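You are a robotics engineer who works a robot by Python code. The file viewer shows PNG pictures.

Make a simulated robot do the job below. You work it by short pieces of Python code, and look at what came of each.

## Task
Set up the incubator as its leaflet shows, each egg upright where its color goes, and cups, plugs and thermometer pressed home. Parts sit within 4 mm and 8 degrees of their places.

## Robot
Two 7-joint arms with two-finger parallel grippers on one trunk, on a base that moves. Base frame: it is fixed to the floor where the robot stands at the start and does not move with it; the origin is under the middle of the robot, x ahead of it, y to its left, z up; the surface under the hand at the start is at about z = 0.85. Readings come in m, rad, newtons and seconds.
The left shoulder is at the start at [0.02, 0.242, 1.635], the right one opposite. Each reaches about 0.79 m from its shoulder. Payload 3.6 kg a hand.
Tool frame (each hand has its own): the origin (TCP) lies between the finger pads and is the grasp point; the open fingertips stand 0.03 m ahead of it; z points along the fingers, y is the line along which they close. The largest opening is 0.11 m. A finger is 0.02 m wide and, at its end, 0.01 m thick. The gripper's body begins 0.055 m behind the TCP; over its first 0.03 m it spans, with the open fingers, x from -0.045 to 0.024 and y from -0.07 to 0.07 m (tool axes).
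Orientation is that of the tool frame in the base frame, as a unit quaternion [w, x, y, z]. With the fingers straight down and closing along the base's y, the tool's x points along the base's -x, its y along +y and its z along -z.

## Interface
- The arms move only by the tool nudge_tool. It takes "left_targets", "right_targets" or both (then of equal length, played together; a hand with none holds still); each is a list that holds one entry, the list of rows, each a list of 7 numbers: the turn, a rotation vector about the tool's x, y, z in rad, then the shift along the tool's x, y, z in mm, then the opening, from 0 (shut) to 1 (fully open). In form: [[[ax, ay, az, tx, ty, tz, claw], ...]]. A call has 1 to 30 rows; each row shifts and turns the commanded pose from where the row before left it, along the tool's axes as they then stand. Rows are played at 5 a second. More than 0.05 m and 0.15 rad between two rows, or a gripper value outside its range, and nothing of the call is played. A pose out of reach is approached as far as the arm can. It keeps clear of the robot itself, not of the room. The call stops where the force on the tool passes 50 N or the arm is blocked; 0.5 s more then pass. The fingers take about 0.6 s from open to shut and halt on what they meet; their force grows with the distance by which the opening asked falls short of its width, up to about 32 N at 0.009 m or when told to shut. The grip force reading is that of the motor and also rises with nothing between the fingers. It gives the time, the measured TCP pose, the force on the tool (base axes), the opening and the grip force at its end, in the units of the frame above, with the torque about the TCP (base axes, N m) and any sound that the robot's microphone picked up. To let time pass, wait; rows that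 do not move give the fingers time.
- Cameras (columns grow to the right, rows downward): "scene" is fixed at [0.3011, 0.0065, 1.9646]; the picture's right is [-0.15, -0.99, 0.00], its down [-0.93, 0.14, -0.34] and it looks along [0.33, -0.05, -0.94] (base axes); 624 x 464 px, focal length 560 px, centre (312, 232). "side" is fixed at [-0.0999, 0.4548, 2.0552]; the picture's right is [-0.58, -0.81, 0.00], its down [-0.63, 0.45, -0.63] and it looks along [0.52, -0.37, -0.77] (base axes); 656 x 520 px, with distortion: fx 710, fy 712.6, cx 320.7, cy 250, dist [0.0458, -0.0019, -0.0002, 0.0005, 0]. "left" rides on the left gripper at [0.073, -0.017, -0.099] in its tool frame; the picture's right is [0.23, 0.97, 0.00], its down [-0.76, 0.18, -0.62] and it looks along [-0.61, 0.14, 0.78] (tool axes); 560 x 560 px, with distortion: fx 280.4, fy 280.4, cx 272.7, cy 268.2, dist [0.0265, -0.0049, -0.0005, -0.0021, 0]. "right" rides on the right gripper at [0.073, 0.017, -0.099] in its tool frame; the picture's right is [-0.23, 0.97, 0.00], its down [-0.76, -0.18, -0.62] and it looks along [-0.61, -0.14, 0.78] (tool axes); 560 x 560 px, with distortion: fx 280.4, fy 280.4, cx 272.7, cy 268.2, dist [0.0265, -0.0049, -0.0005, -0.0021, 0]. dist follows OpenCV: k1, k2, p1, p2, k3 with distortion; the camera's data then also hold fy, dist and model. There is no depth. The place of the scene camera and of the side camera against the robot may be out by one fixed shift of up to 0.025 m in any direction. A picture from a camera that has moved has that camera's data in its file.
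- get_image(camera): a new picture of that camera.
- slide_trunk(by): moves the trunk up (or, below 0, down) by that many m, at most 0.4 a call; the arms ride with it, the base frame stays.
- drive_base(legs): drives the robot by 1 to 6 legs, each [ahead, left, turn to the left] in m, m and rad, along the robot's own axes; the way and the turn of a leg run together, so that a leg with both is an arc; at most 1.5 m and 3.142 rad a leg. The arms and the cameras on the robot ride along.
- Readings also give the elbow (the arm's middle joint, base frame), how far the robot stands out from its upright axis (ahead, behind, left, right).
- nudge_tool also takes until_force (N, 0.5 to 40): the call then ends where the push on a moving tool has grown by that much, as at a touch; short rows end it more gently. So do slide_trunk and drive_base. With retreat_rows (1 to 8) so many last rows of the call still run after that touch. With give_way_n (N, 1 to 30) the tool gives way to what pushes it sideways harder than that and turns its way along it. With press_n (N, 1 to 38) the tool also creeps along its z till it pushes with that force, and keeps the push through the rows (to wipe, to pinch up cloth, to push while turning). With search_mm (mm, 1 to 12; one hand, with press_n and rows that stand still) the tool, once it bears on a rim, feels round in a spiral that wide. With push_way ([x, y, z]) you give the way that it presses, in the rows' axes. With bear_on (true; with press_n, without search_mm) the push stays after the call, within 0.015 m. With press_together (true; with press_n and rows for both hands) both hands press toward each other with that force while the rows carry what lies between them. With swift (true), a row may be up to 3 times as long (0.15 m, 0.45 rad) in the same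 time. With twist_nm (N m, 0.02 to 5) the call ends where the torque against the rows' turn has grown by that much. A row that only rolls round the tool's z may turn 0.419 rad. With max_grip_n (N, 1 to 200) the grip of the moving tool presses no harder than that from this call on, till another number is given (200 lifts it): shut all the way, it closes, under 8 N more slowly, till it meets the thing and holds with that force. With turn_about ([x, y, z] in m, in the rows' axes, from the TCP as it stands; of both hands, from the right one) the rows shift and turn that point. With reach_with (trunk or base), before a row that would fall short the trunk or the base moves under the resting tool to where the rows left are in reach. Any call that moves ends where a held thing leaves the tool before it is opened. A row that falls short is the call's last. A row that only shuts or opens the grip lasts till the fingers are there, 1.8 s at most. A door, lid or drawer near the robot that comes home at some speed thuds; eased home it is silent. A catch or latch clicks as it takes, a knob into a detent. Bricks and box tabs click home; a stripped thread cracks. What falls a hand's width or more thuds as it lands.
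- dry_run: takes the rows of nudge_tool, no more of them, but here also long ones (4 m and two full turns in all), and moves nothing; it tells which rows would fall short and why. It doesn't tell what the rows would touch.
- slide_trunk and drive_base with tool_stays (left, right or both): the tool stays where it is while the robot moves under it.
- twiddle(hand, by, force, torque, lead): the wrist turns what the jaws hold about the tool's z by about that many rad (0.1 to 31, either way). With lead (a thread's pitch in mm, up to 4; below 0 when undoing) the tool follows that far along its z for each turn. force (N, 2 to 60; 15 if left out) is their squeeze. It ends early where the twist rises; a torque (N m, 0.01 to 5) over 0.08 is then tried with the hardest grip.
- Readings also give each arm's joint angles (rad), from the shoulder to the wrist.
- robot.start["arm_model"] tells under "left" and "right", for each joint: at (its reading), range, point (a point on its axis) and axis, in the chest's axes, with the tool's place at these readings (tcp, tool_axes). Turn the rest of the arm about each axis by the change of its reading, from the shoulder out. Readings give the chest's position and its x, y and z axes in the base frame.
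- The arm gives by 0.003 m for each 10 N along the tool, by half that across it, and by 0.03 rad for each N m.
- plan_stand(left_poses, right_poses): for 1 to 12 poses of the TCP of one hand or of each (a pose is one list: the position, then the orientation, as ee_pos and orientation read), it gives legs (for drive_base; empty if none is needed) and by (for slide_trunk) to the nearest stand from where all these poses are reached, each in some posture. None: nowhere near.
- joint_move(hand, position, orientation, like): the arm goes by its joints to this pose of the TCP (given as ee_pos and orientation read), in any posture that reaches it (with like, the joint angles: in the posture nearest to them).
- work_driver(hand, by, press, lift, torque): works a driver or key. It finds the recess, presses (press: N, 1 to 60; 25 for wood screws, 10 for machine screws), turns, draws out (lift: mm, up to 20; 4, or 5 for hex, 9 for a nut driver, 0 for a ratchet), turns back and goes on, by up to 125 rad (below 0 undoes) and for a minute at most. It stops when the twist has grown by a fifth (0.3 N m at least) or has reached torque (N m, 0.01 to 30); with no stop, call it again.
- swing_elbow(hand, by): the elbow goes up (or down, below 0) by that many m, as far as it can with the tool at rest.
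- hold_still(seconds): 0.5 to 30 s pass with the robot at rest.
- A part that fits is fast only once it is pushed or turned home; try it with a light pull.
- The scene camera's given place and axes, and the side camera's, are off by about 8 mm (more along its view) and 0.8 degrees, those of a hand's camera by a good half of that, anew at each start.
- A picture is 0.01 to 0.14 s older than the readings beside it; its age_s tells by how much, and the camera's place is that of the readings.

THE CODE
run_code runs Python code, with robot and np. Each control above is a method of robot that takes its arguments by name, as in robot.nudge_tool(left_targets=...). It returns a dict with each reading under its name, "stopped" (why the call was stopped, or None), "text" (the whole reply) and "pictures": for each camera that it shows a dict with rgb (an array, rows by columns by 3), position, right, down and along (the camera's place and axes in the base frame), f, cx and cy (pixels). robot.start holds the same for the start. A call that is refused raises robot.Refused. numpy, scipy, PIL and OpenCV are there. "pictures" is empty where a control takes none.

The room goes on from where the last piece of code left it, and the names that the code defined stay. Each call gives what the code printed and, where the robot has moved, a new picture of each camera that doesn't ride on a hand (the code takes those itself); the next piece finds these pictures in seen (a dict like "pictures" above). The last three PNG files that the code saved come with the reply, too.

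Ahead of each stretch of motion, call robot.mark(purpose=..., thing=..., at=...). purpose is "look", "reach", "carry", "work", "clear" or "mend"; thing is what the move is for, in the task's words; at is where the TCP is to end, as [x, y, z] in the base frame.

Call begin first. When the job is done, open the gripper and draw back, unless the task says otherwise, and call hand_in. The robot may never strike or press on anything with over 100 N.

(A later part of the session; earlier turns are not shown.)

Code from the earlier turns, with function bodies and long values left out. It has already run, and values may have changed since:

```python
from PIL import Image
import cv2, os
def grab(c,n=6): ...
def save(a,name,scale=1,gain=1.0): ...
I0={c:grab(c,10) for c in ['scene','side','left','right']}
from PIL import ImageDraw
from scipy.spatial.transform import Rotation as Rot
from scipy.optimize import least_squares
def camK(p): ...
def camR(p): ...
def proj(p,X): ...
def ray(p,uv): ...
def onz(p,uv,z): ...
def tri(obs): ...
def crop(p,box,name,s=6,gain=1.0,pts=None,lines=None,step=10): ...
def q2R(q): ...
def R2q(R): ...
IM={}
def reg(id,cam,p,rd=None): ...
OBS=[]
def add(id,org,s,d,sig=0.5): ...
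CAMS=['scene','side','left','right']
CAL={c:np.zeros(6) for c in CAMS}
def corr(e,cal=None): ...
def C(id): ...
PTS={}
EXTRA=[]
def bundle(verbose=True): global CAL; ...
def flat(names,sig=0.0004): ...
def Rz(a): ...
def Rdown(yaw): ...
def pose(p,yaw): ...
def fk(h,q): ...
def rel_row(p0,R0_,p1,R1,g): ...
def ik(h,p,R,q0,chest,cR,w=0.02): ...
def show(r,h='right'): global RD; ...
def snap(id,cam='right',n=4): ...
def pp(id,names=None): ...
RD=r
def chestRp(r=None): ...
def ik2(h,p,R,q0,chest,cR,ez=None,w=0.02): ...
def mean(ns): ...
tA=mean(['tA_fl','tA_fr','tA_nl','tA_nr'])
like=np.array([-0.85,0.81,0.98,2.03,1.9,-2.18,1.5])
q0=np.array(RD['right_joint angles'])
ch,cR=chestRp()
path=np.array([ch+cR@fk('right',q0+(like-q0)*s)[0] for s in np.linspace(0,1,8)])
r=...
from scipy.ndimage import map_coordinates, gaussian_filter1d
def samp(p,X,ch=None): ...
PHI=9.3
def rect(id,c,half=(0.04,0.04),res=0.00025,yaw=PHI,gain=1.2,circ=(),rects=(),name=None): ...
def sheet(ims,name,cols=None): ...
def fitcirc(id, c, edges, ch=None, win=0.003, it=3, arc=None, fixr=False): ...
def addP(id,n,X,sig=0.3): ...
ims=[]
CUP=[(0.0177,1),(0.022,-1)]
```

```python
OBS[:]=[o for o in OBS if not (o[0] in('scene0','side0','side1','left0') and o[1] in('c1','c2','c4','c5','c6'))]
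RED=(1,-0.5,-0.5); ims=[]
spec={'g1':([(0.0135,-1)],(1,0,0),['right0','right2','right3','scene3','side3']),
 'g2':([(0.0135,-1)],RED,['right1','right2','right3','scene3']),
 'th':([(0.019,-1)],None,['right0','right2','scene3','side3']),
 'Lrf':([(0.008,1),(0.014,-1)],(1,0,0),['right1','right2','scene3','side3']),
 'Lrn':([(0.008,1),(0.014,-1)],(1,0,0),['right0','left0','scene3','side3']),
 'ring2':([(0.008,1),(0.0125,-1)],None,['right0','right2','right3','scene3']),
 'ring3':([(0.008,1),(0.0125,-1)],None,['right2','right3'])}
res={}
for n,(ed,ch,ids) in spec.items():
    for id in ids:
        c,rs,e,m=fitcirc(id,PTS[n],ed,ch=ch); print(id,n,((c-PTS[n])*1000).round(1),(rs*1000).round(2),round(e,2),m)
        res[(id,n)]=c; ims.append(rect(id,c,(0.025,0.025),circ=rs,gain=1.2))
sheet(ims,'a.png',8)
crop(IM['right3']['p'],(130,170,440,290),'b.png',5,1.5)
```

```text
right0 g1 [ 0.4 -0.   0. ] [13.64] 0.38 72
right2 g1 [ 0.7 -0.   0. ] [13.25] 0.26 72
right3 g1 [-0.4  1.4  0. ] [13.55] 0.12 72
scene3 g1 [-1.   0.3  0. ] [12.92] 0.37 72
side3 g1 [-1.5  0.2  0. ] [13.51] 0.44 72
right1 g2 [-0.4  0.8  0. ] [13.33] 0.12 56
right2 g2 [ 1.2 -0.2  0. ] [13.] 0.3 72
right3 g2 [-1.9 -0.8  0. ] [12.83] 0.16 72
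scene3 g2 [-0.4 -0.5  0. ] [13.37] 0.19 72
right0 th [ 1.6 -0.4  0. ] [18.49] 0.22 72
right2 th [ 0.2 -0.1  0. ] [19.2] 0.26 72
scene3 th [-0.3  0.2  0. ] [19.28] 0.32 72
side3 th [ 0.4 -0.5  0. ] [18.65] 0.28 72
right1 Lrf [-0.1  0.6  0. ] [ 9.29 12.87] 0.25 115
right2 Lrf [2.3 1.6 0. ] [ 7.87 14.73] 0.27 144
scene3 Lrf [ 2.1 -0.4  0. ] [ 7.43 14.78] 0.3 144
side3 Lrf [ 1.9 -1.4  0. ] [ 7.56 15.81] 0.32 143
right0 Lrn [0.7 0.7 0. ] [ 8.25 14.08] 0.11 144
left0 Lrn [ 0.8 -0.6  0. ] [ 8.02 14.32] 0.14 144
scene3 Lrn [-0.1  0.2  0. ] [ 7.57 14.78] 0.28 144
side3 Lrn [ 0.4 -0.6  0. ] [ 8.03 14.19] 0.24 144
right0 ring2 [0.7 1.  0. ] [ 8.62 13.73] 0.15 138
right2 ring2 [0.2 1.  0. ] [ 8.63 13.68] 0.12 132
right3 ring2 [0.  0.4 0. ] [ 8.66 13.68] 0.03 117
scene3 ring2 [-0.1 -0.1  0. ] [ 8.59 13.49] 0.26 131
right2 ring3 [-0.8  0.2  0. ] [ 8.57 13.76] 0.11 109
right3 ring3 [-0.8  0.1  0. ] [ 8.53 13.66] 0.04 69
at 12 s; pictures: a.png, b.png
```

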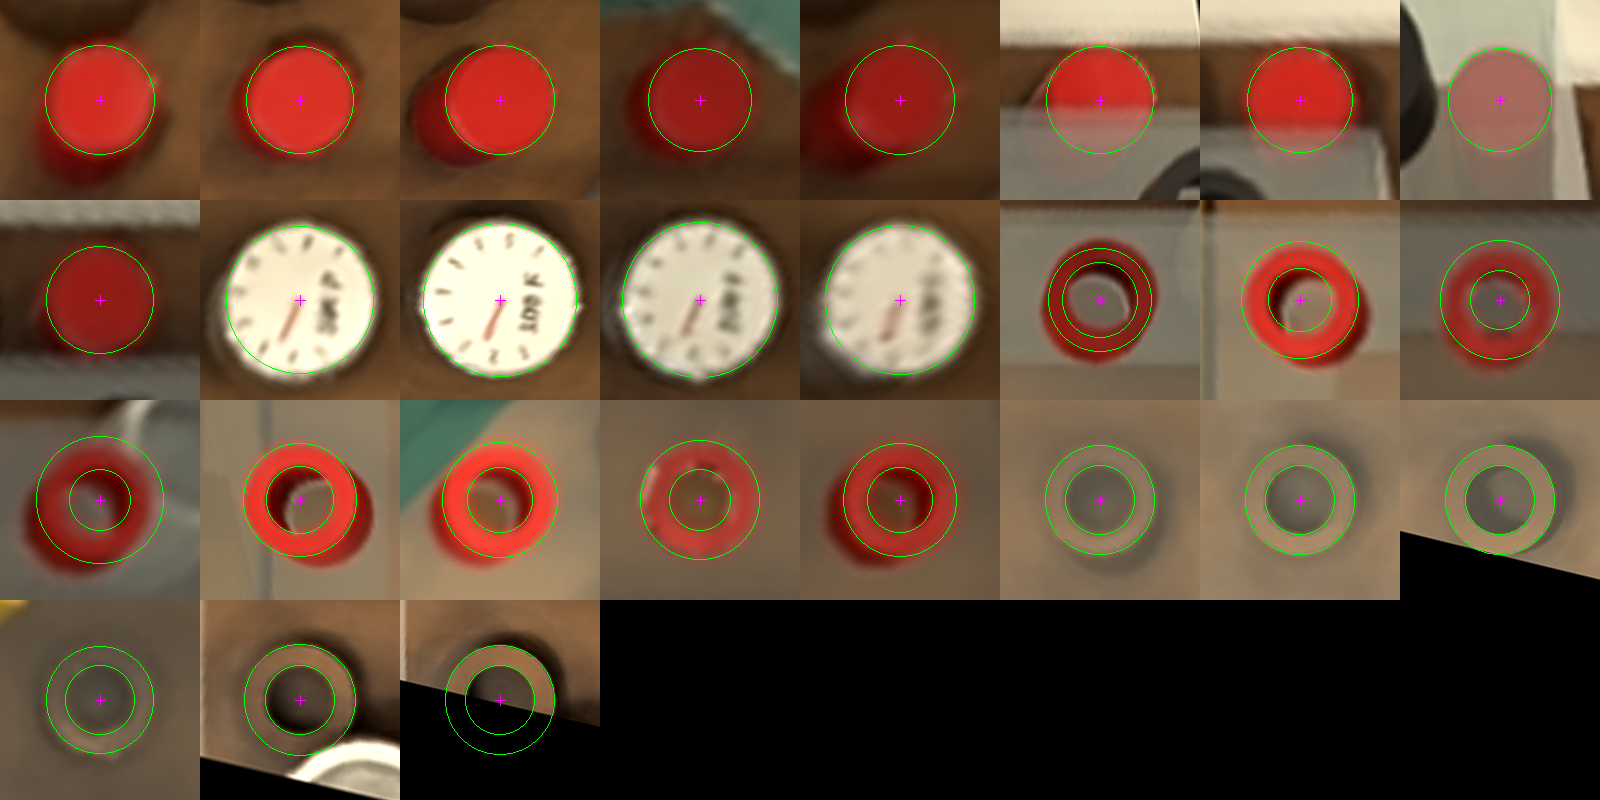

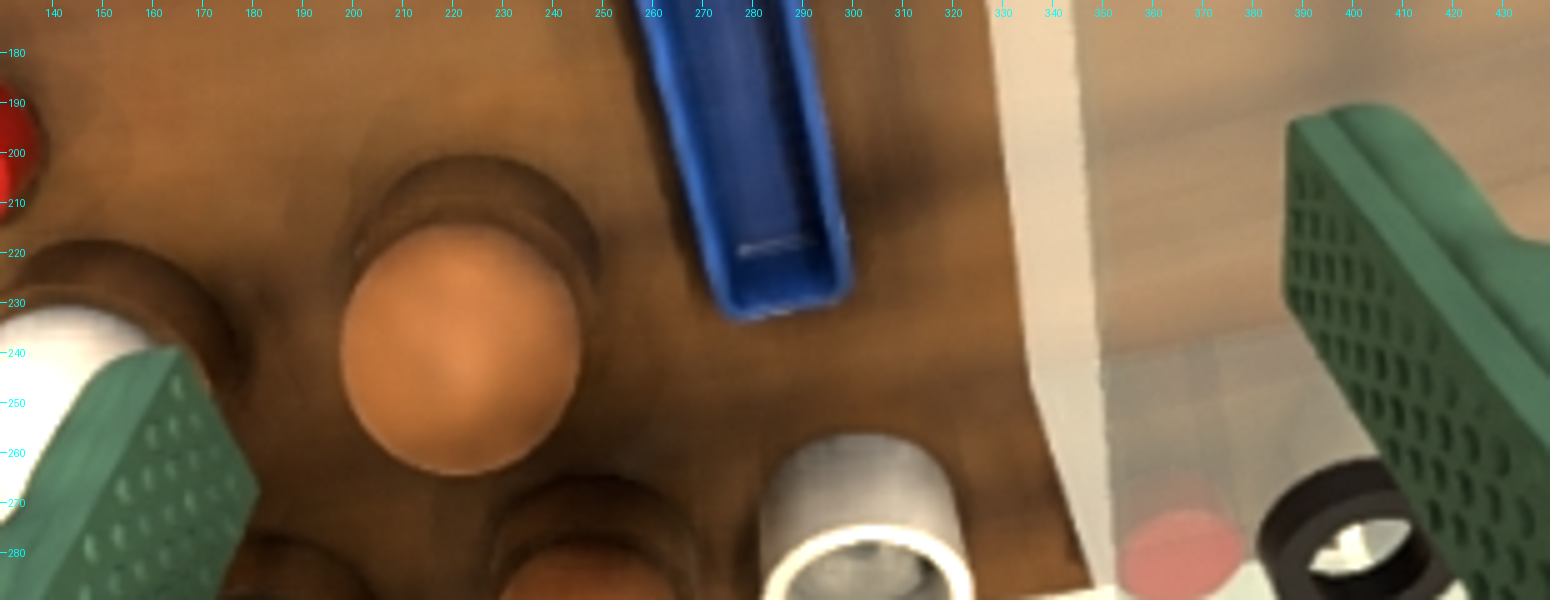

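```python
for (id,n),c in res.items():
    if n=='Lrf': continue
    if n=='Lrn' and id=='scene3': continue
    addP(id,n,c,0.3 if n.startswith('ring') else 0.5)
FT={'right':np.array([(164.9,238.7),(181.5,267.5),(387.1,193.5),(386.5,228.5)]),'left':np.array([(159.2,185.3),(160,219.8),(381.2,231.7),(366.7,259.8)])}
# tool pose from the camera's own data (more digits)
MOUNT={}
for h in ['left','right']:
    Ms=[(e['tR'].T@camR(e['p']), e['tR'].T@(e['p']['position']-e['tp'])) for e in IM.values() if e['cam']==h]
    MOUNT[h]=(Rot.from_matrix([m[0] for m in Ms]).mean().as_matrix(),np.mean([m[1] for m in Ms],0))
    print(h,[np.round(m[1]*1000,2).tolist() for m in Ms])
def toolcam(h,cal=None):
    p=dict(I0[h]); p['position']=MOUNT[h][1]; p['right'],p['down'],p['along']=MOUNT[h][0].T
    return corr(dict(p=p,cam=h),cal)
DP={}
def corr(e,cal=None,dp=None):
    cal=cal or CAL
    p=dict(e['p']); c=e['cam']; R=camR(p); v=cal[c]
    if dp is not None: v=v+dp
    pos=p['position']+R@v[:3]
    if c in('scene','side'): pos=pos+cal['common']
    R2=R@Rot.from_rotvec(v[3:]).as_matrix()
    p['position']=pos; p['right'],p['down'],p['along']=R2.T
    return p
def C(id): return corr(IM[id],None,DP.get(id))
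FG=np.array([0.0095,0.057,0.03])
def bundle(verbose=True):
    global CAL,FG
    cnt={}
    for o in OBS: cnt[o[1]]=cnt.get(o[1],0)+1
    names=sorted(n for n in cnt if cnt[n]>=2); idx={n:i for i,n in enumerate(names)}
    G={}
    for o in OBS:
        if o[1] in idx: G.setdefault(o[0],[]).append(o)
    G={k:(np.array([idx[o[1]] for o in v]),np.array([o[2] for o in v]),np.array([o[3] for o in v]),[o[1] for o in v]) for k,v in G.items()}
    hid=[k for k in G if IM[k]['cam'] in('left','right')]
    x0=[CAL[c] for c in CAMS]+[CAL['common'],FG]+[DP.get(k,np.zeros(6)) for k in hid]
    for n in names: x0.append(PTS[n] if n in PTS else tri([(C(o[0]),o[2]) for o in OBS if o[1]==n])[0])
    x0=np.concatenate(x0); n0=30+6*len(hid)
    def un(x):
        cal={c:x[6*i:6*i+6] for i,c in enumerate(CAMS)}; cal['common']=x[24:27]
        return cal,x[27:30],{k:x[30+6*i:36+6*i] for i,k in enumerate(hid)},x[n0:].reshape(-1,3)
    def f(x):
        cal,fg,dp,P=un(x); r=[]
        for k,(ii,uv,sg,_) in G.items():
            r.append(((proj(corr(IM[k],cal,dp.get(k)),P[ii])-uv)/sg[:,None]).ravel())
        for c in CAMS:
            k=1 if c in('scene','side') else 0.55
            r.append(cal[c]/(k*np.array([.005,.005,.008,.009,.009,.009])))
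        r.append(cal['common']/0.012)
        for k in hid: r.append(dp[k]/np.array([.0002]*3+[.0007]*3))
        T=np.array([[sx*fg[0],sy*fg[1],fg[2]] for sy in(-1,1) for sx in(1,-1)])
        for h in FT: r.append((proj(toolcam(h,cal),T)-FT[h]).ravel()/0.8)
        r.append((fg-[0.0095,0.057,0.03])/[0.001,0.002,0.0015])
        D={n:P[i] for n,i in idx.items()}
        for g in EXTRA: r.append(np.ravel(g(cal,D)))
        return np.concatenate(r)
    s=least_squares(f,x0,loss='soft_l1',f_scale=2.0,x_scale=0.01,max_nfev=12)
    cal,FG,dp,P=un(s.x); CAL=cal; DP.update(dp)
    for n,i in idx.items(): PTS[n]=P[i].copy()
    sd=np.sqrt(np.diag(np.linalg.inv(s.jac.T@s.jac)))
    if verbose:
        print('cost',s.cost,len(s.fun),'FG',FG)
        for i,c in enumerate(CAMS): print(c,np.round(cal[c][:3]*1000,1),np.round(np.degrees(cal[c][3:]),2),'sd',np.round(sd[6*i:6*i+3]*1000,1),np.round(np.degrees(sd[6*i+3:6*i+6]),2))
        print('common',np.round(cal['common']*1000,1))
        for k,(ii,uv,sg,nn) in G.items():
            e=proj(C(k),P[ii])-uv
            print(k,'rms',np.round(np.sqrt((e**2).mean()),2),[(n,np.round(x,1).tolist()) for n,x in zip(nn,e) if np.abs(x).max()>1.3], np.round(dp[k]*1000,1) if k in dp else '')
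        T=np.array([[sx*FG[0],sy*FG[1],FG[2]] for sy in(-1,1) for sx in(1,-1)])
        for h in FT: print(h,(proj(toolcam(h),T)-FT[h]).round(1).tolist())
    return {n:sd[n0+3*i:n0+3+3*i] for n,i in idx.items()}
import time; t0=time.time()
sd=bundle(); print(time.time()-t0)
for n in sorted(PTS): print(n,np.round(PTS[n],4),np.round(sd[n]*1000,1))
```

```text
left [[74.6, -17.5, -98.15]]
right [[73.7, 17.2, -98.83], [74.38, 17.18, -98.11], [74.59, 17.64, -99.9], [73.98, 16.3, -97.2]]
cost 64.34688239304066 537 FG [0.00977392 0.05797471 0.02921136]
scene [ 4.5 -3.9  8.4] [-0.8   0.72 -0.14] sd [4.2 4.3 6.1] [0.19 0.15 0.08]
side [-1.4  4.  -9.2] [0.04 0.   0.47] sd [4.  4.4 6.2] [0.15 0.14 0.1 ]
left [ 0.2  2.5 -1.6] [-0.21 -0.16  0.16] sd [0.4 0.9 1.6] [0.13 0.11 0.09]
right [-1.2 -1.4 -2.7] [ 0.09  0.21 -0.24] sd [0.3 0.9 1.7] [0.09 0.09 0.06]
common [  1.1  -6.  -11.8]
scene0 rms 0.27 [] 
side0 rms 0.26 [] 
left0 rms 0.29 [] [-0.1 -0.1  0.   0.2 -0.3  0. ]
right0 rms 0.25 [] [-0.  -0.1  0.   0.9 -0.3  0.1]
right1 rms 0.21 [] [ 0.1  0.1 -0.  -0.3  0.6  0.2]
side1 rms 0.33 [] 
right2 rms 0.21 [] [-0.  -0.1  0.2 -0.   0.2 -0.3]
right3 rms 0.16 [] [ 0.1  0.3 -0.3 -0.6  0.   0. ]
scene3 rms 0.16 [] 
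side3 rms 0.17 [] 
right [[0.4, 0.2], [-0.8, -0.8], [-0.4, 0.1], [-0.8, -0.5]]
left [[-0.1, -0.5], [0.1, 0.5], [1.1, 0.2], [-0.1, 0.5]]
8.235561609268188
Lb_fl [ 0.6533 -0.0409  0.865 ] [1.3 0.8 2.3]
Lb_nl [ 0.3986 -0.0823  0.865 ] [0.8 0.6 2.2]
Lb_nr [ 0.4273 -0.2591  0.8651] [0.9 0.8 2.2]
Lbk [ 0.6509 -0.1868  0.961 ] [1.3 1.  2.1]
Lrf [ 0.6329 -0.0789  0.961 ] [1.1 0.7 2.1]
Lrn [ 0.4294 -0.1121  0.961 ] [0.8 0.5 2. ]
Lt_fl [ 0.6526 -0.04    0.9528] [1.2 0.7 2.1]
Lt_fr [ 0.6813 -0.217   0.9527] [1.5 1.  2.1]
Lt_nl [ 0.3986 -0.0821  0.9527] [0.8 0.6 2.1]
Lt_nr [ 0.4272 -0.2585  0.9527] [1.  0.8 2.1]
c1 [ 0.4608 -0.2946  0.8954] [0.8 0.4 2. ]
c2 [ 0.4727 -0.3793  0.8954] [0.8 0.5 2. ]
c3 [ 0.5047 -0.516   0.8955] [0.9 0.7 2. ]
c4 [ 0.5869 -0.4814  0.8951] [0.9 0.7 2. ]
c5 [ 0.7163 -0.2556  0.8953] [1.1 0.5 2. ]
c6 [ 0.6991 -0.1369  0.8954] [1.  0.6 2. ]
eBf [ 0.7234 -0.3167  0.8982] [1.7 1.1 2.5]
eBn [ 0.6445 -0.3299  0.8984] [1.5 1.  2.5]
eGf [ 0.7488 -0.4734  0.8982] [1.9 1.4 2.5]
eGn [ 0.6702 -0.4862  0.8981] [1.7 1.4 2.5]
eWf [ 0.7359 -0.3953  0.898 ] [1.8 1.2 2.5]
eWn [ 0.6573 -0.4081  0.8981] [1.6 1.2 2.5]
fLBL [0.5268 0.2805 0.8994] [1.1 1.2 2.1]
fLBR [0.531  0.2502 0.8995] [1.1 1.1 2.1]
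fLFL [0.4022 0.2605 0.8994] [0.9 1.  2.1]
fLFR [0.4073 0.2295 0.8995] [0.8 1.  2.1]
fRBL [0.5608 0.0717 0.8995] [1.  0.7 2.1]
fRBR [0.5647 0.0417 0.8995] [1.  0.7 2.1]
fRFL [0.4367 0.0518 0.8995] [0.8 0.7 2.1]
fRFR [0.442  0.022  0.8995] [0.8 0.6 2.1]
g1 [ 0.6067 -0.4173  0.8879] [1.  0.7 2.1]
g2 [ 0.715  -0.1876  0.8878] [1.1 0.6 2.1]
h_fl [ 0.5732 -0.1377  0.9822] [1.3 1.  2.4]
h_fr [ 0.575  -0.1507  0.9821] [1.3 0.9 2.4]
h_nl [ 0.5048 -0.1486  0.982 ] [1.2 1.  2.3]
h_nr [ 0.5077 -0.1616  0.9821] [1.2 0.9 2.3]
pBL [0.5129 0.2173 0.9041] [0.9 0.9 2.1]
pBM [0.523  0.1572 0.9044] [0.8 0.8 2.1]
pBR [0.5329 0.0974 0.9043] [0.8 0.7 2.1]
pFL [0.4347 0.2046 0.9044] [0.8 0.8 2.1]
pFM [0.444  0.1444 0.9044] [0.7 0.7 2.1]
pFR [0.4539 0.0844 0.9042] [0.7 0.6 2.1]
rBL [0.5545 0.2976 0.9017] [1.1 1.2 2.2]
rBR [0.5979 0.0344 0.9016] [1.1 0.7 2.2]
rFL [0.3705 0.2675 0.9017] [0.8 1.1 2.2]
rFR [0.4135 0.0049 0.9017] [0.7 0.6 2.2]
ring1 [ 0.4469 -0.2102  0.8751] [0.9 0.7 2.1]
ring2 [ 0.5079 -0.2005  0.8752] [0.7 0.4 2. ]
ring3 [ 0.4898 -0.2743  0.8752] [0.7 0.4 2.1]
tA_fl [ 0.6447 -0.2577  0.8875] [1.5 1.  2.3]
tA_fr [ 0.647  -0.2806  0.8875] [1.6 1.1 2.3]
tA_nl [ 0.528  -0.2751  0.8875] [1.3 0.9 2.3]
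tA_nr [ 0.5301 -0.2987  0.8875] [1.4 1.  2.3]
tB_fl [ 0.5325 -0.3185  0.8874] [1.3 0.9 2.3]
tB_fr [ 0.575  -0.4275  0.8875] [1.4 1.1 2.3]
tB_nl [ 0.5101 -0.3268  0.8875] [1.2 0.9 2.3]
tB_nr [ 0.5535 -0.4363  0.8875] [1.4 1.1 2.3]
th [ 0.4923 -0.4341  0.8873] [0.9 0.8 2.3]
at 12 s; pictures: none, as the robot has not moved
```

```python
def fitrect(id,c,yaw,ha,hb,pol,ch=None,win=0.0025,sides='FBLR',ridge=False,fix=False,it=3,frac=0.8):
    p=C(id) if isinstance(id,str) else id; c=np.array(c,float)
    for k in range(it):
        U=Rz(yaw)[:,0]; V=Rz(yaw)[:,1]; t=np.arange(-win,win+1e-6,0.0001); pts=[]
        for sname,N,T,h,l in [('B',U,V,ha,hb),('F',-U,V,ha,hb),('L',V,U,hb,ha),('R',-V,U,hb,ha)]:
            if sname not in sides: continue
            ss=np.linspace(-l*frac,l*frac,40 if l>0.03 else 12)*(1 if l>0.03 else 0.7)
            X=c+ss[:,None,None]*T+(h+t)[None,:,None]*N
            v=samp(p,X,ch); ok=~np.isnan(v).any(1); v=np.nan_to_num(v)
            g=(-gaussian_filter1d(v,7,axis=1,order=2,mode='nearest') if ridge else gaussian_filter1d(v,3,axis=1,order=1,mode='nearest'))*pol
            m=g.argmax(1); s=g.max(1); ok&=(m>0)&(m<len(t)-1)&(s>0)
            for i in np.where(ok)[0]: pts.append(('BFLR'.index(sname),*X[i,m[i],:2]))
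        pts=np.array(pts); J=pts[:,0].astype(int)
        def f(x):
            d=(pts[:,1:]-x[:2])@Rz(x[2]*1000)[:2,:2]
            e=np.choose(J,[d[:,0]-x[3],-d[:,0]-x[3],d[:,1]-x[4],-d[:,1]-x[4]])
            return np.r_[e*1000,(x[3:]-[ha,hb])*(1e5 if fix else 100)]
        s=least_squares(f,[c[0],c[1],yaw/1000,ha,hb],loss='cauchy' ,f_scale=0.3,x_scale=0.001)
        c[:2]=s.x[:2]; yaw=s.x[2]*1000
        if not fix: ha,hb=s.x[3:]
    return c,yaw,ha,hb,np.median(np.abs(s.fun)),len(pts)
tA=mean(['tA_fl','tA_fr','tA_nl','tA_nr']); tB=mean(['tB_fl','tB_fr','tB_nl','tB_nr'])
ims=[]
for n,c0,y0 in [('A',tA,8.7),('B',tB,-68.5)]:
    for id in ['right0','right2','right3']:
        c,y,ha,hb,e,m=fitrect(id,c0,y0,0.058,0.0105,1,ch=(0,0.5,0.5),ridge=True); print(n,id,c.round(4),round(y,2),round(ha,4),round(hb,4),round(e,2),m)
        ims.append(rect(id,c,(0.07,0.025),yaw=y,rects=[(ha,hb)],gain=1.5))
fL=mean(['fLBL','fLBR','fLFL','fLFR']); fR=mean(['fRBL','fRBR','fRFL','fRFR'])
for n,c0 in [('L',fL),('R',fR)]:
    for id in ['left0','right1','scene3','side3']:
        c,y,ha,hb,e,m=fitrect(id,c0,9.3,0.0625,0.015,1,ridge=True); print(n,id,c.round(4),round(y,2),round(ha,4),round(hb,4),round(e,2),m)
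        ims.append(rect(id,c,(0.07,0.025),yaw=y,rects=[(ha,hb)],gain=1.0))
sheet(ims,'a.png',7)
```

```text
A right0 [ 0.588  -0.2781  0.8875] 8.8 0.0584 0.0116 0.32 104
A right2 [ 0.5881 -0.278   0.8875] 8.64 0.0584 0.0115 0.17 104
A right3 [ 0.5881 -0.2785  0.8875] 8.74 0.0584 0.0115 0.11 104
B right0 [ 0.5438 -0.3781  0.8875] -68.81 0.0586 0.0116 0.28 104
B right2 [ 0.5436 -0.3779  0.8875] -69.09 0.0585 0.0115 0.1 104
B right3 [ 0.5433 -0.3775  0.8875] -69.11 0.0579 0.0115 0.09 104
L left0 [0.4668 0.2558 0.8994] 9.02 0.0625 0.0155 0.31 77
L right1 [0.4668 0.2574 0.8994] 9.31 0.0627 0.0155 0.26 100
L scene3 [0.4671 0.2559 0.8994] 9.39 0.0624 0.0155 0.4 104
L side3 [0.4676 0.2549 0.8994] 9.3 0.0626 0.0154 0.21 104
R left0 [0.5014 0.046  0.8995] 10.87 0.0621 0.015 0.14 103
R right1 [0.5011 0.0475 0.8995] 9.28 0.0625 0.0156 0.09 104
R scene3 [0.501  0.0469 0.8995] 9.22 0.0625 0.0156 0.36 104
R side3 [0.5018 0.0459 0.8995] 9.31 0.0626 0.0155 0.18 104
at 12 s; pictures: a.png
```

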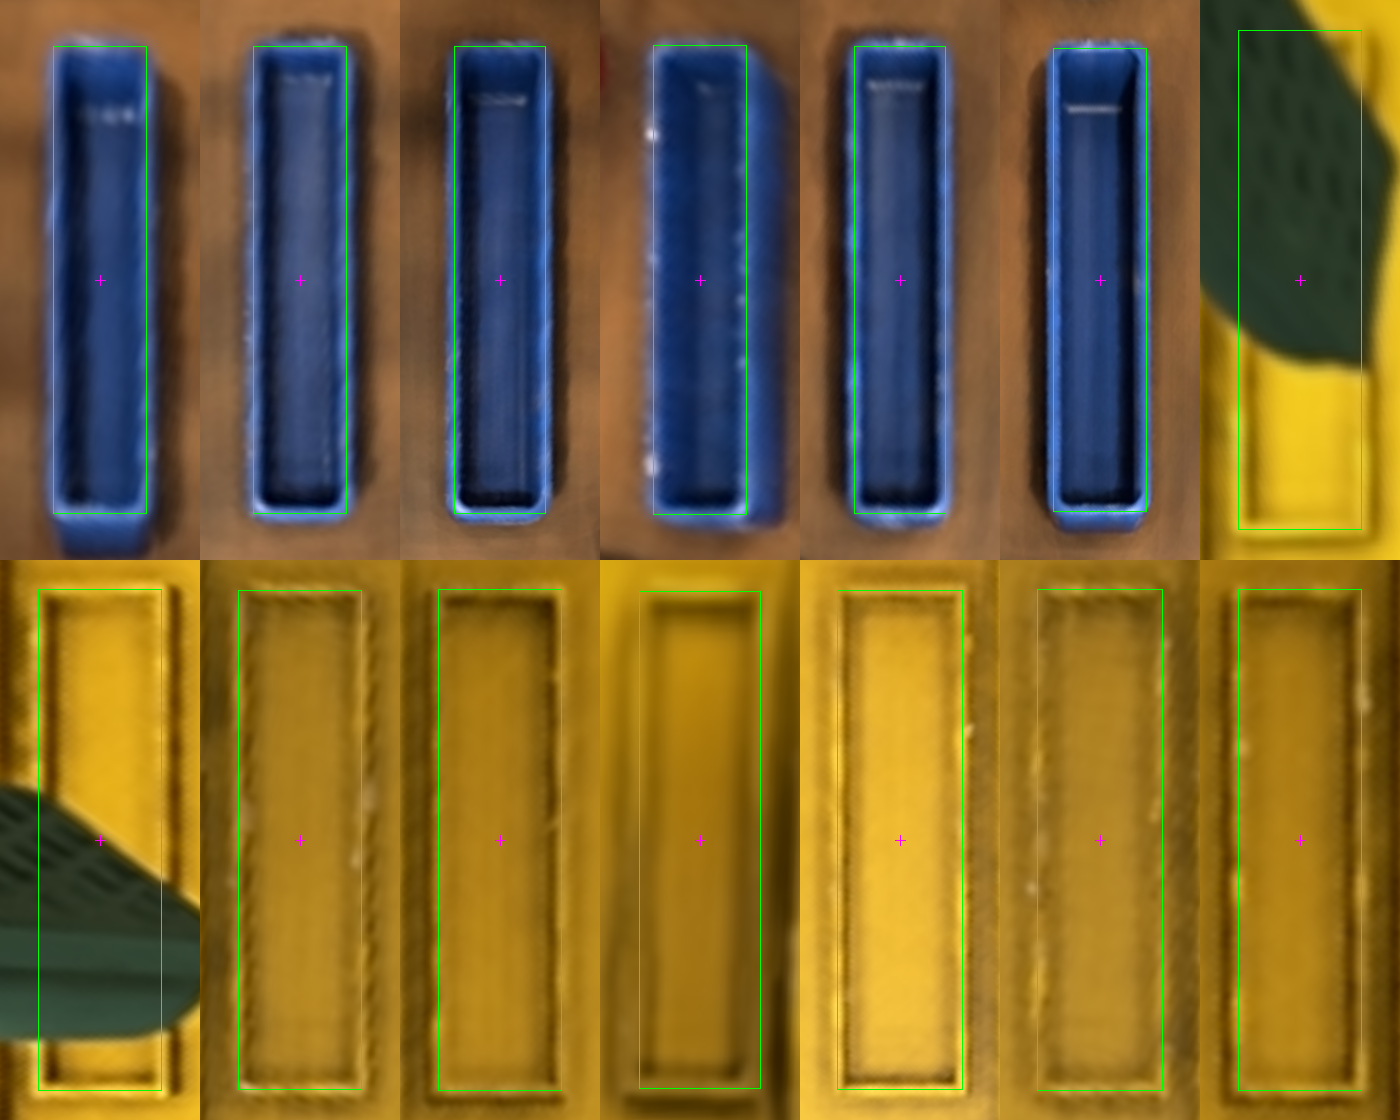

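```python
tc=toolcam('right')
for uv in [(1163,583),(1190,577),(1225,575),(1305,655),(1350,657),(1440,745),(1605,893),(1635,893),(1440,940)]:
    v=ray(tc,[(uv[0]/3-.5,uv[1]/3-.5)])[0]; t=(0.0098-tc['position'][0])/v[0]; print(uv,((tc['position']+t*v)*1000).round(1))
def tcp(p=None,h='right'):
    p=p or robot.get_image(camera=h)['pictures'][h]
    R=camR(p)@MOUNT[h][0].T
    return p['position']-R@MOUNT[h][1],R
def yawof(R): return np.degrees(np.arctan2(-R[1,0],-R[0,0]))
from scipy.spatial.transform import Slerp
STATE=dict(g=1.0)
def plan(wps,vmax=0.045,wmax=0.14,acc=0.018,v0=0.012,v1=0.006,blend=0.03,start=None):
    """wps: list of (pos,yaw,opening_m or None). Rounded polyline, eased; returns poses"""
    p0,Rs=start or tcp(); y0=yawof(Rs)
    y0+=360*round((STATE.get('yaw',y0)-y0)/360)
    tiltv=Rot.from_matrix(Rs@Rdown(y0).T).as_rotvec()
    W=[np.r_[p0,y0,STATE['g']]]
    for p,y,g in wps: W.append(np.r_[p,W[-1][3] if y is None else y,W[-1][4] if g is None else min(1,g/0.11)])
    W=np.array(W)
    def dist(a,b): return max(np.linalg.norm(a[:3]-b[:3]),np.radians(abs(a[3]-b[3]))*vmax/wmax,1e-6)
    D=[W[0]]
    for i in range(1,len(W)-1):
        l0,l1=dist(W[i-1],W[i]),dist(W[i],W[i+1]); b0=min(blend,l0*0.5); b1=min(blend,l1*0.5)
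        A=W[i]+(W[i-1]-W[i])*b0/l0; B=W[i]+(W[i+1]-W[i])*b1/l1
        for s in np.linspace(0,1,12): D.append((1-s)**2*A+2*s*(1-s)*W[i]+s*s*B)
    D.append(W[-1]); D=np.array(D)
    S=np.r_[0,np.cumsum([dist(D[i],D[i+1]) for i in range(len(D)-1)])]; L=S[-1]
    n=1
    while True:
        k=np.arange(n); v=np.minimum(np.minimum(v0+acc*k,v1+acc*k[::-1]),vmax)
        if v.sum()>=L: break
        n+=1
    s=np.cumsum(v)*L/v.sum()
    Q=np.stack([np.interp(s,S,D[:,j]) for j in range(5)],1)
    rows=[]; pp_,Rp=p0,Rs
    for i,q in enumerate(Q):
        Rn=Rot.from_rotvec(tiltv*max(0,1-(i+1)/min(3,n))).as_matrix()@Rdown(q[3])
        rows.append([float(x) for x in rel_row(pp_,Rp,q[:3],Rn,float(np.clip(q[4],0,1)))]); pp_,Rp=q[:3],Rn
    return rows,Q
def dry(rows):
    r=robot.dry_run(right_targets=[rows]); return r['text']
def go(wps,purpose,thing,check=True,extra=0,nk=None,**kw):
    rows,Q=plan(wps,**kw)
    rows+= [[0.]*6+[rows[-1][6]]]*extra
    assert len(rows)<=30,len(rows)
    if check:
        t=dry(rows)
        if 'short' in t: print('DRY:',t); raise RuntimeError('dry run falls short')
    robot.mark(purpose=purpose,thing=thing,at=[float(x) for x in Q[-1,:3]])
    r=robot.nudge_tool(right_targets=[rows],**(nk or {}))
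    STATE['g']=rows[-1][6]; STATE['yaw']=Q[-1,3]
    show(r); p,R=tcp(); print('   rows',len(rows),'cam tcp',p.round(4),'err mm',((p-Q[-1,:3])*1000).round(1),'yaw %.2f'%yawof(R),'tilt',np.degrees(R[:2,2]).round(2))
    return r
p,R=tcp(); print(p,yawof(R))
tA=np.array([0.5881,-0.2783,0.8875]); tB=np.array([0.5434,-0.3777,0.8875])
rows,Q=plan([([tA[0],tA[1],0.985],8.7,0.04),([tA[0],tA[1],0.93],8.7,0.038)]); print(Q.round(3)); print(dry(rows))
```

```text
(1163, 583) [ 9.8 58.1 28.8]
(1190, 577) [ 9.8 62.3 29. ]
(1225, 575) [ 9.8 67.  27.2]
(1305, 655) [ 9.8 67.6  0.8]
(1350, 657) [ 9.8 72.1 -1.6]
(1440, 745) [  9.8  72.  -21.8]
(1605, 893) [  9.8  72.8 -45.4]
(1635, 893) [  9.8  74.9 -45.8]
(1440, 940) [  9.8  58.1 -48. ]
[ 0.58741648 -0.27842551  1.01482698] 8.725107598120752
[[ 0.588 -0.278  1.006  8.718  0.81 ]
 [ 0.588 -0.278  0.984  8.704  0.455]
 [ 0.588 -0.278  0.952  8.7    0.353]
 [ 0.588 -0.278  0.934  8.7    0.347]
 [ 0.588 -0.278  0.93   8.7    0.345]]
every row is in reach
at 12 s; pictures: scene, side
```

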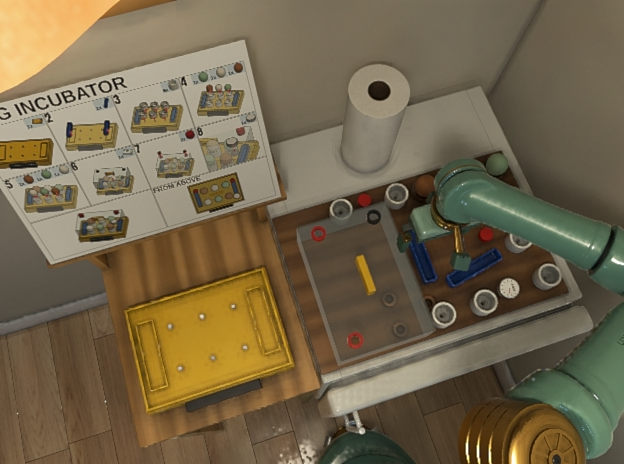

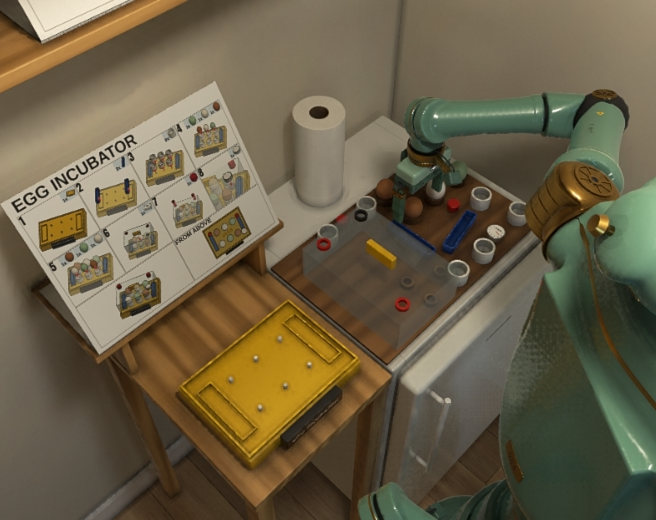

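```python
STATE['g']=0.036/0.11
r=go([([tA[0],tA[1],0.905],8.7,0.036)],'reach','first water trough',v0=0.005,acc=0.006,v1=0.005)
snap('right4')
crop(IM['right4']['p'],(0,0,560,400),'a.png',2,1.3,pts=pp('right4'),step=20)
print(fitrect('right4',tA,8.7,0.058,0.0115,1,ch=(0,0.5,0.5),ridge=True))
```

```text
t 13.9 stop None | p [ 0.5887 -0.2769  0.9055] yaw 8.72 tilt 0.16 F [0.5, 0.4, -1.5] T [-0.03, 0.01, 0.0] w 0.0361 gf 0.0 q [-0.749, 0.686, 0.745, 1.874, 1.524, -1.817, 1.19] elb [0.3679, -0.4589, 1.131] chest [0.0246, -0.1334, 1.3046]
   right joints allow a turn about the tool's z of : [1.745, -4.189]
   rows 8 cam tcp [ 0.5879 -0.2764  0.9053] err mm [-0.2  1.9  0.3] yaw 8.80 tilt [-0.13  0.03]
(array([ 0.58862802, -0.27823288,  0.8875    ]), np.float64(8.15120798221895), np.float64(0.05917303176800696), np.float64(0.011511230125258353), np.float64(0.10741224953581333), 104)
at 14 s; pictures: scene, side, a.png
```

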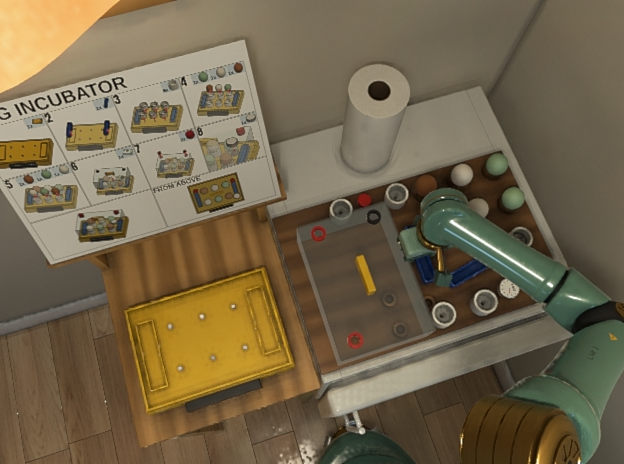

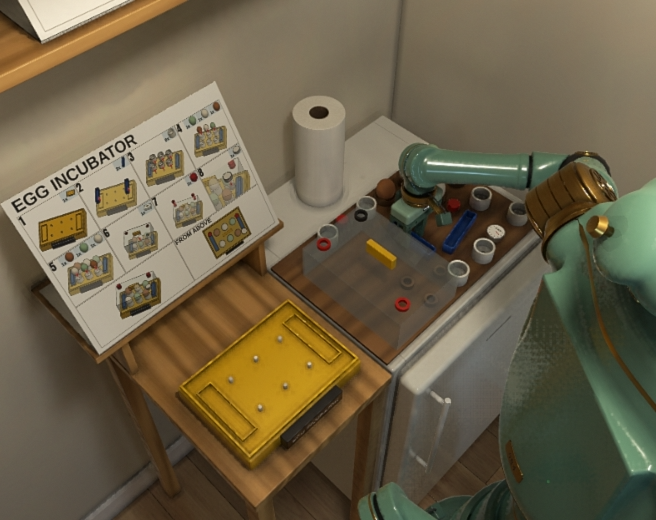

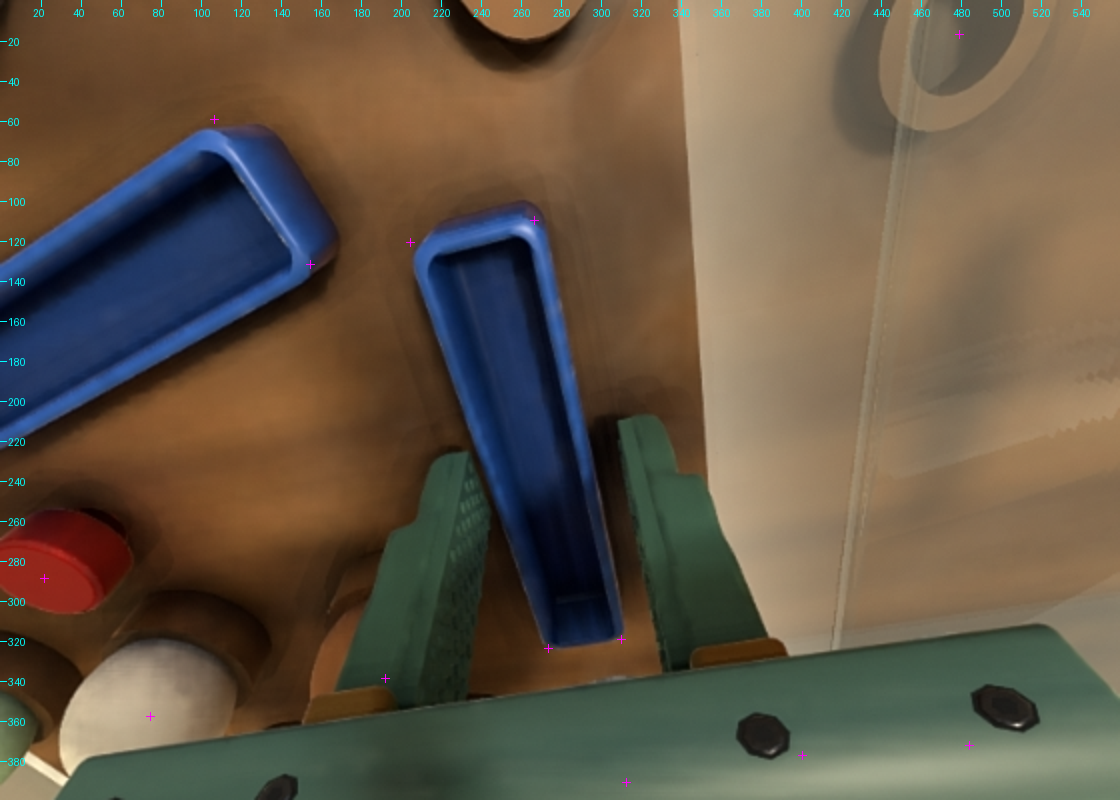

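```python
def grip(g,purpose,thing,maxn=None,n=1):
    p,R=tcp(); robot.mark(purpose=purpose,thing=thing,at=[float(x) for x in p])
    kw={} if maxn is None else dict(max_grip_n=maxn)
    r=robot.nudge_tool(right_targets=[[[0.]*6+[g/0.11]]*n],**kw); STATE['g']=g/0.11; show(r); return r
r=grip(0,'reach','first water trough',20)
fL=np.array([0.4670,0.2562,0.899]); fR=np.array([0.5012,0.0469,0.899])
wp=[([tA[0],tA[1],1.04],8.7,None),([0.53,-0.03,1.04],9.3,None),([fL[0],fL[1],0.99],9.3,None),([fL[0],fL[1],0.955],9.3,None)]
rows,Q=plan(wp); print(Q.round(3)); print(dry(rows))
```

```text
t 14.9 stop None | p [ 0.5887 -0.277   0.9052] yaw 8.72 tilt 0.16 F [1.3, 0.0, -0.3] T [0.02, -0.02, -0.04] w 0.0252 gf 18.7 q [-0.75, 0.686, 0.745, 1.874, 1.524, -1.817, 1.19] elb [0.3666, -0.4612, 1.1329] chest [0.0247, -0.1334, 1.3046]
   left_mean force : [-0.07, 0.1, 0.12]
   right_mean force : [0.36, -0.04, 0.23]
   right joints allow a turn about the tool's z of : [1.745, -4.189]
[[ 0.588 -0.277  0.916  8.782  0.   ]
 [ 0.588 -0.277  0.945  8.763  0.   ]
 [ 0.588 -0.278  0.987  8.735  0.   ]
 [ 0.587 -0.273  1.029  8.719  0.   ]
 [ 0.578 -0.236  1.04   8.803  0.   ]
 [ 0.568 -0.194  1.04   8.904  0.   ]
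 [ 0.559 -0.153  1.04   9.004  0.   ]
 [ 0.549 -0.111  1.04   9.104  0.   ]
 [ 0.539 -0.07   1.04   9.204  0.   ]
 [ 0.53  -0.028  1.039  9.284  0.   ]
 [ 0.521  0.013  1.033  9.3    0.   ]
 [ 0.512  0.054  1.025  9.3    0.   ]
 [ 0.503  0.095  1.018  9.3    0.   ]
 [ 0.494  0.136  1.011  9.3    0.   ]
 [ 0.484  0.177  1.004  9.3    0.   ]
 [ 0.475  0.218  0.997  9.3    0.   ]
 [ 0.468  0.253  0.983  9.3    0.   ]
 [ 0.467  0.256  0.961  9.3    0.   ]
 [ 0.467  0.256  0.955  9.3    0.   ]]
every row is in reach
at 15 s; pictures: scene, side
```

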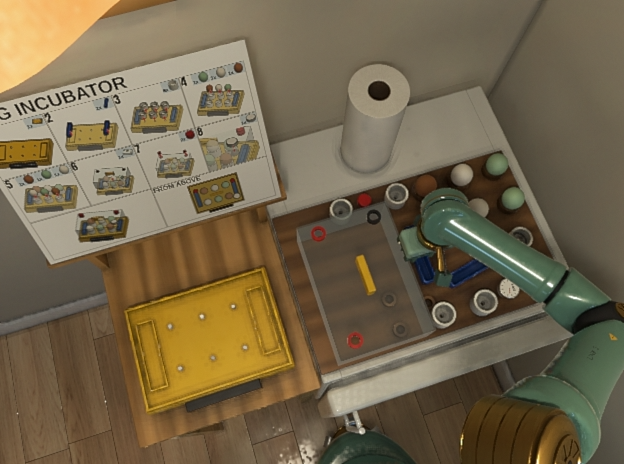

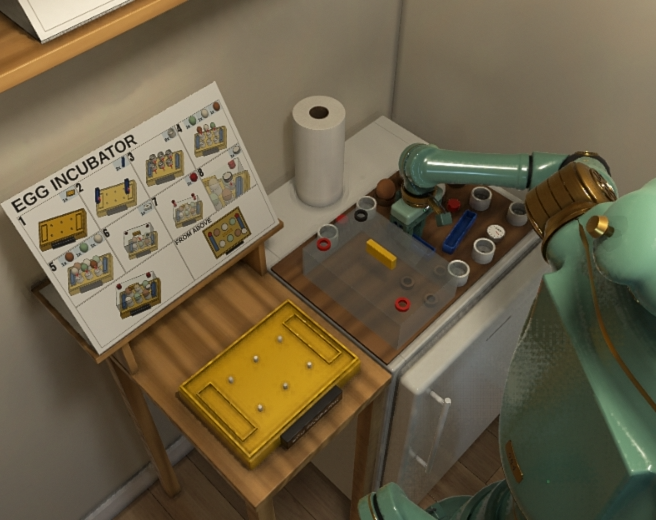

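```python
snap('right5'); p,R=tcp(IM['right5']['p'])
c,y,ha,hb,e,m=fitrect('right5',tA+[0,0.0015,0],8.7,0.0585,0.0115,1,ch=(0,0.5,0.5),ridge=True); print(c,y,ha,hb,e)
offA=R.T@(c-p); print('in hand',offA*1000,y-yawof(R))
r=go(wp,'carry','first water trough')
snap('right6'); p,R=tcp(IM['right6']['p'])
c,y,ha,hb,e,m=fitrect('right6',p+R@offA,9.3,0.0585,0.0115,1,ch=(0,0.5,0.5),ridge=True); print(c,y,ha,hb,e,'in hand',R.T@(c-p)*1000)
crop(IM['right6']['p'],(0,0,560,400),'a.png',3,1.0,pts=pp('right6'),step=20)
```

```text
[ 0.58789059 -0.2760899   0.8875    ] 8.136266138791703 0.05921629371419215 0.011638022252217703 0.1945311907402339
in hand [-0.2220944   0.42021782 17.5136656 ] -0.6530273859737878
t 20.0 stop None | p [0.4685 0.2566 0.9541] yaw 9.06 tilt 0.26 F [-0.8, 0.6, 0.1] T [0.01, 0.02, 0.03] w 0.0252 gf 18.9 q [0.988, 0.278, -0.728, 1.0, 1.405, -2.056, 2.025] elb [0.4234, -0.0304, 1.1379] chest [0.0239, -0.132, 1.3061]
   right joints allow a turn about the tool's z of : [1.047, -4.887]
   rows 19 cam tcp [0.4692 0.2557 0.9541] err mm [ 2.2 -0.5 -0.9] yaw 9.08 tilt [ 0.08 -0.12]
[0.46957212 0.25616485 0.93659608] 8.145770485895723 0.059470106663601655 0.011418897976302841 0.2788060192953721 in hand [-0.44240859  0.40197528 17.5139527 ]
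at 20 s; pictures: scene, side, a.png
```

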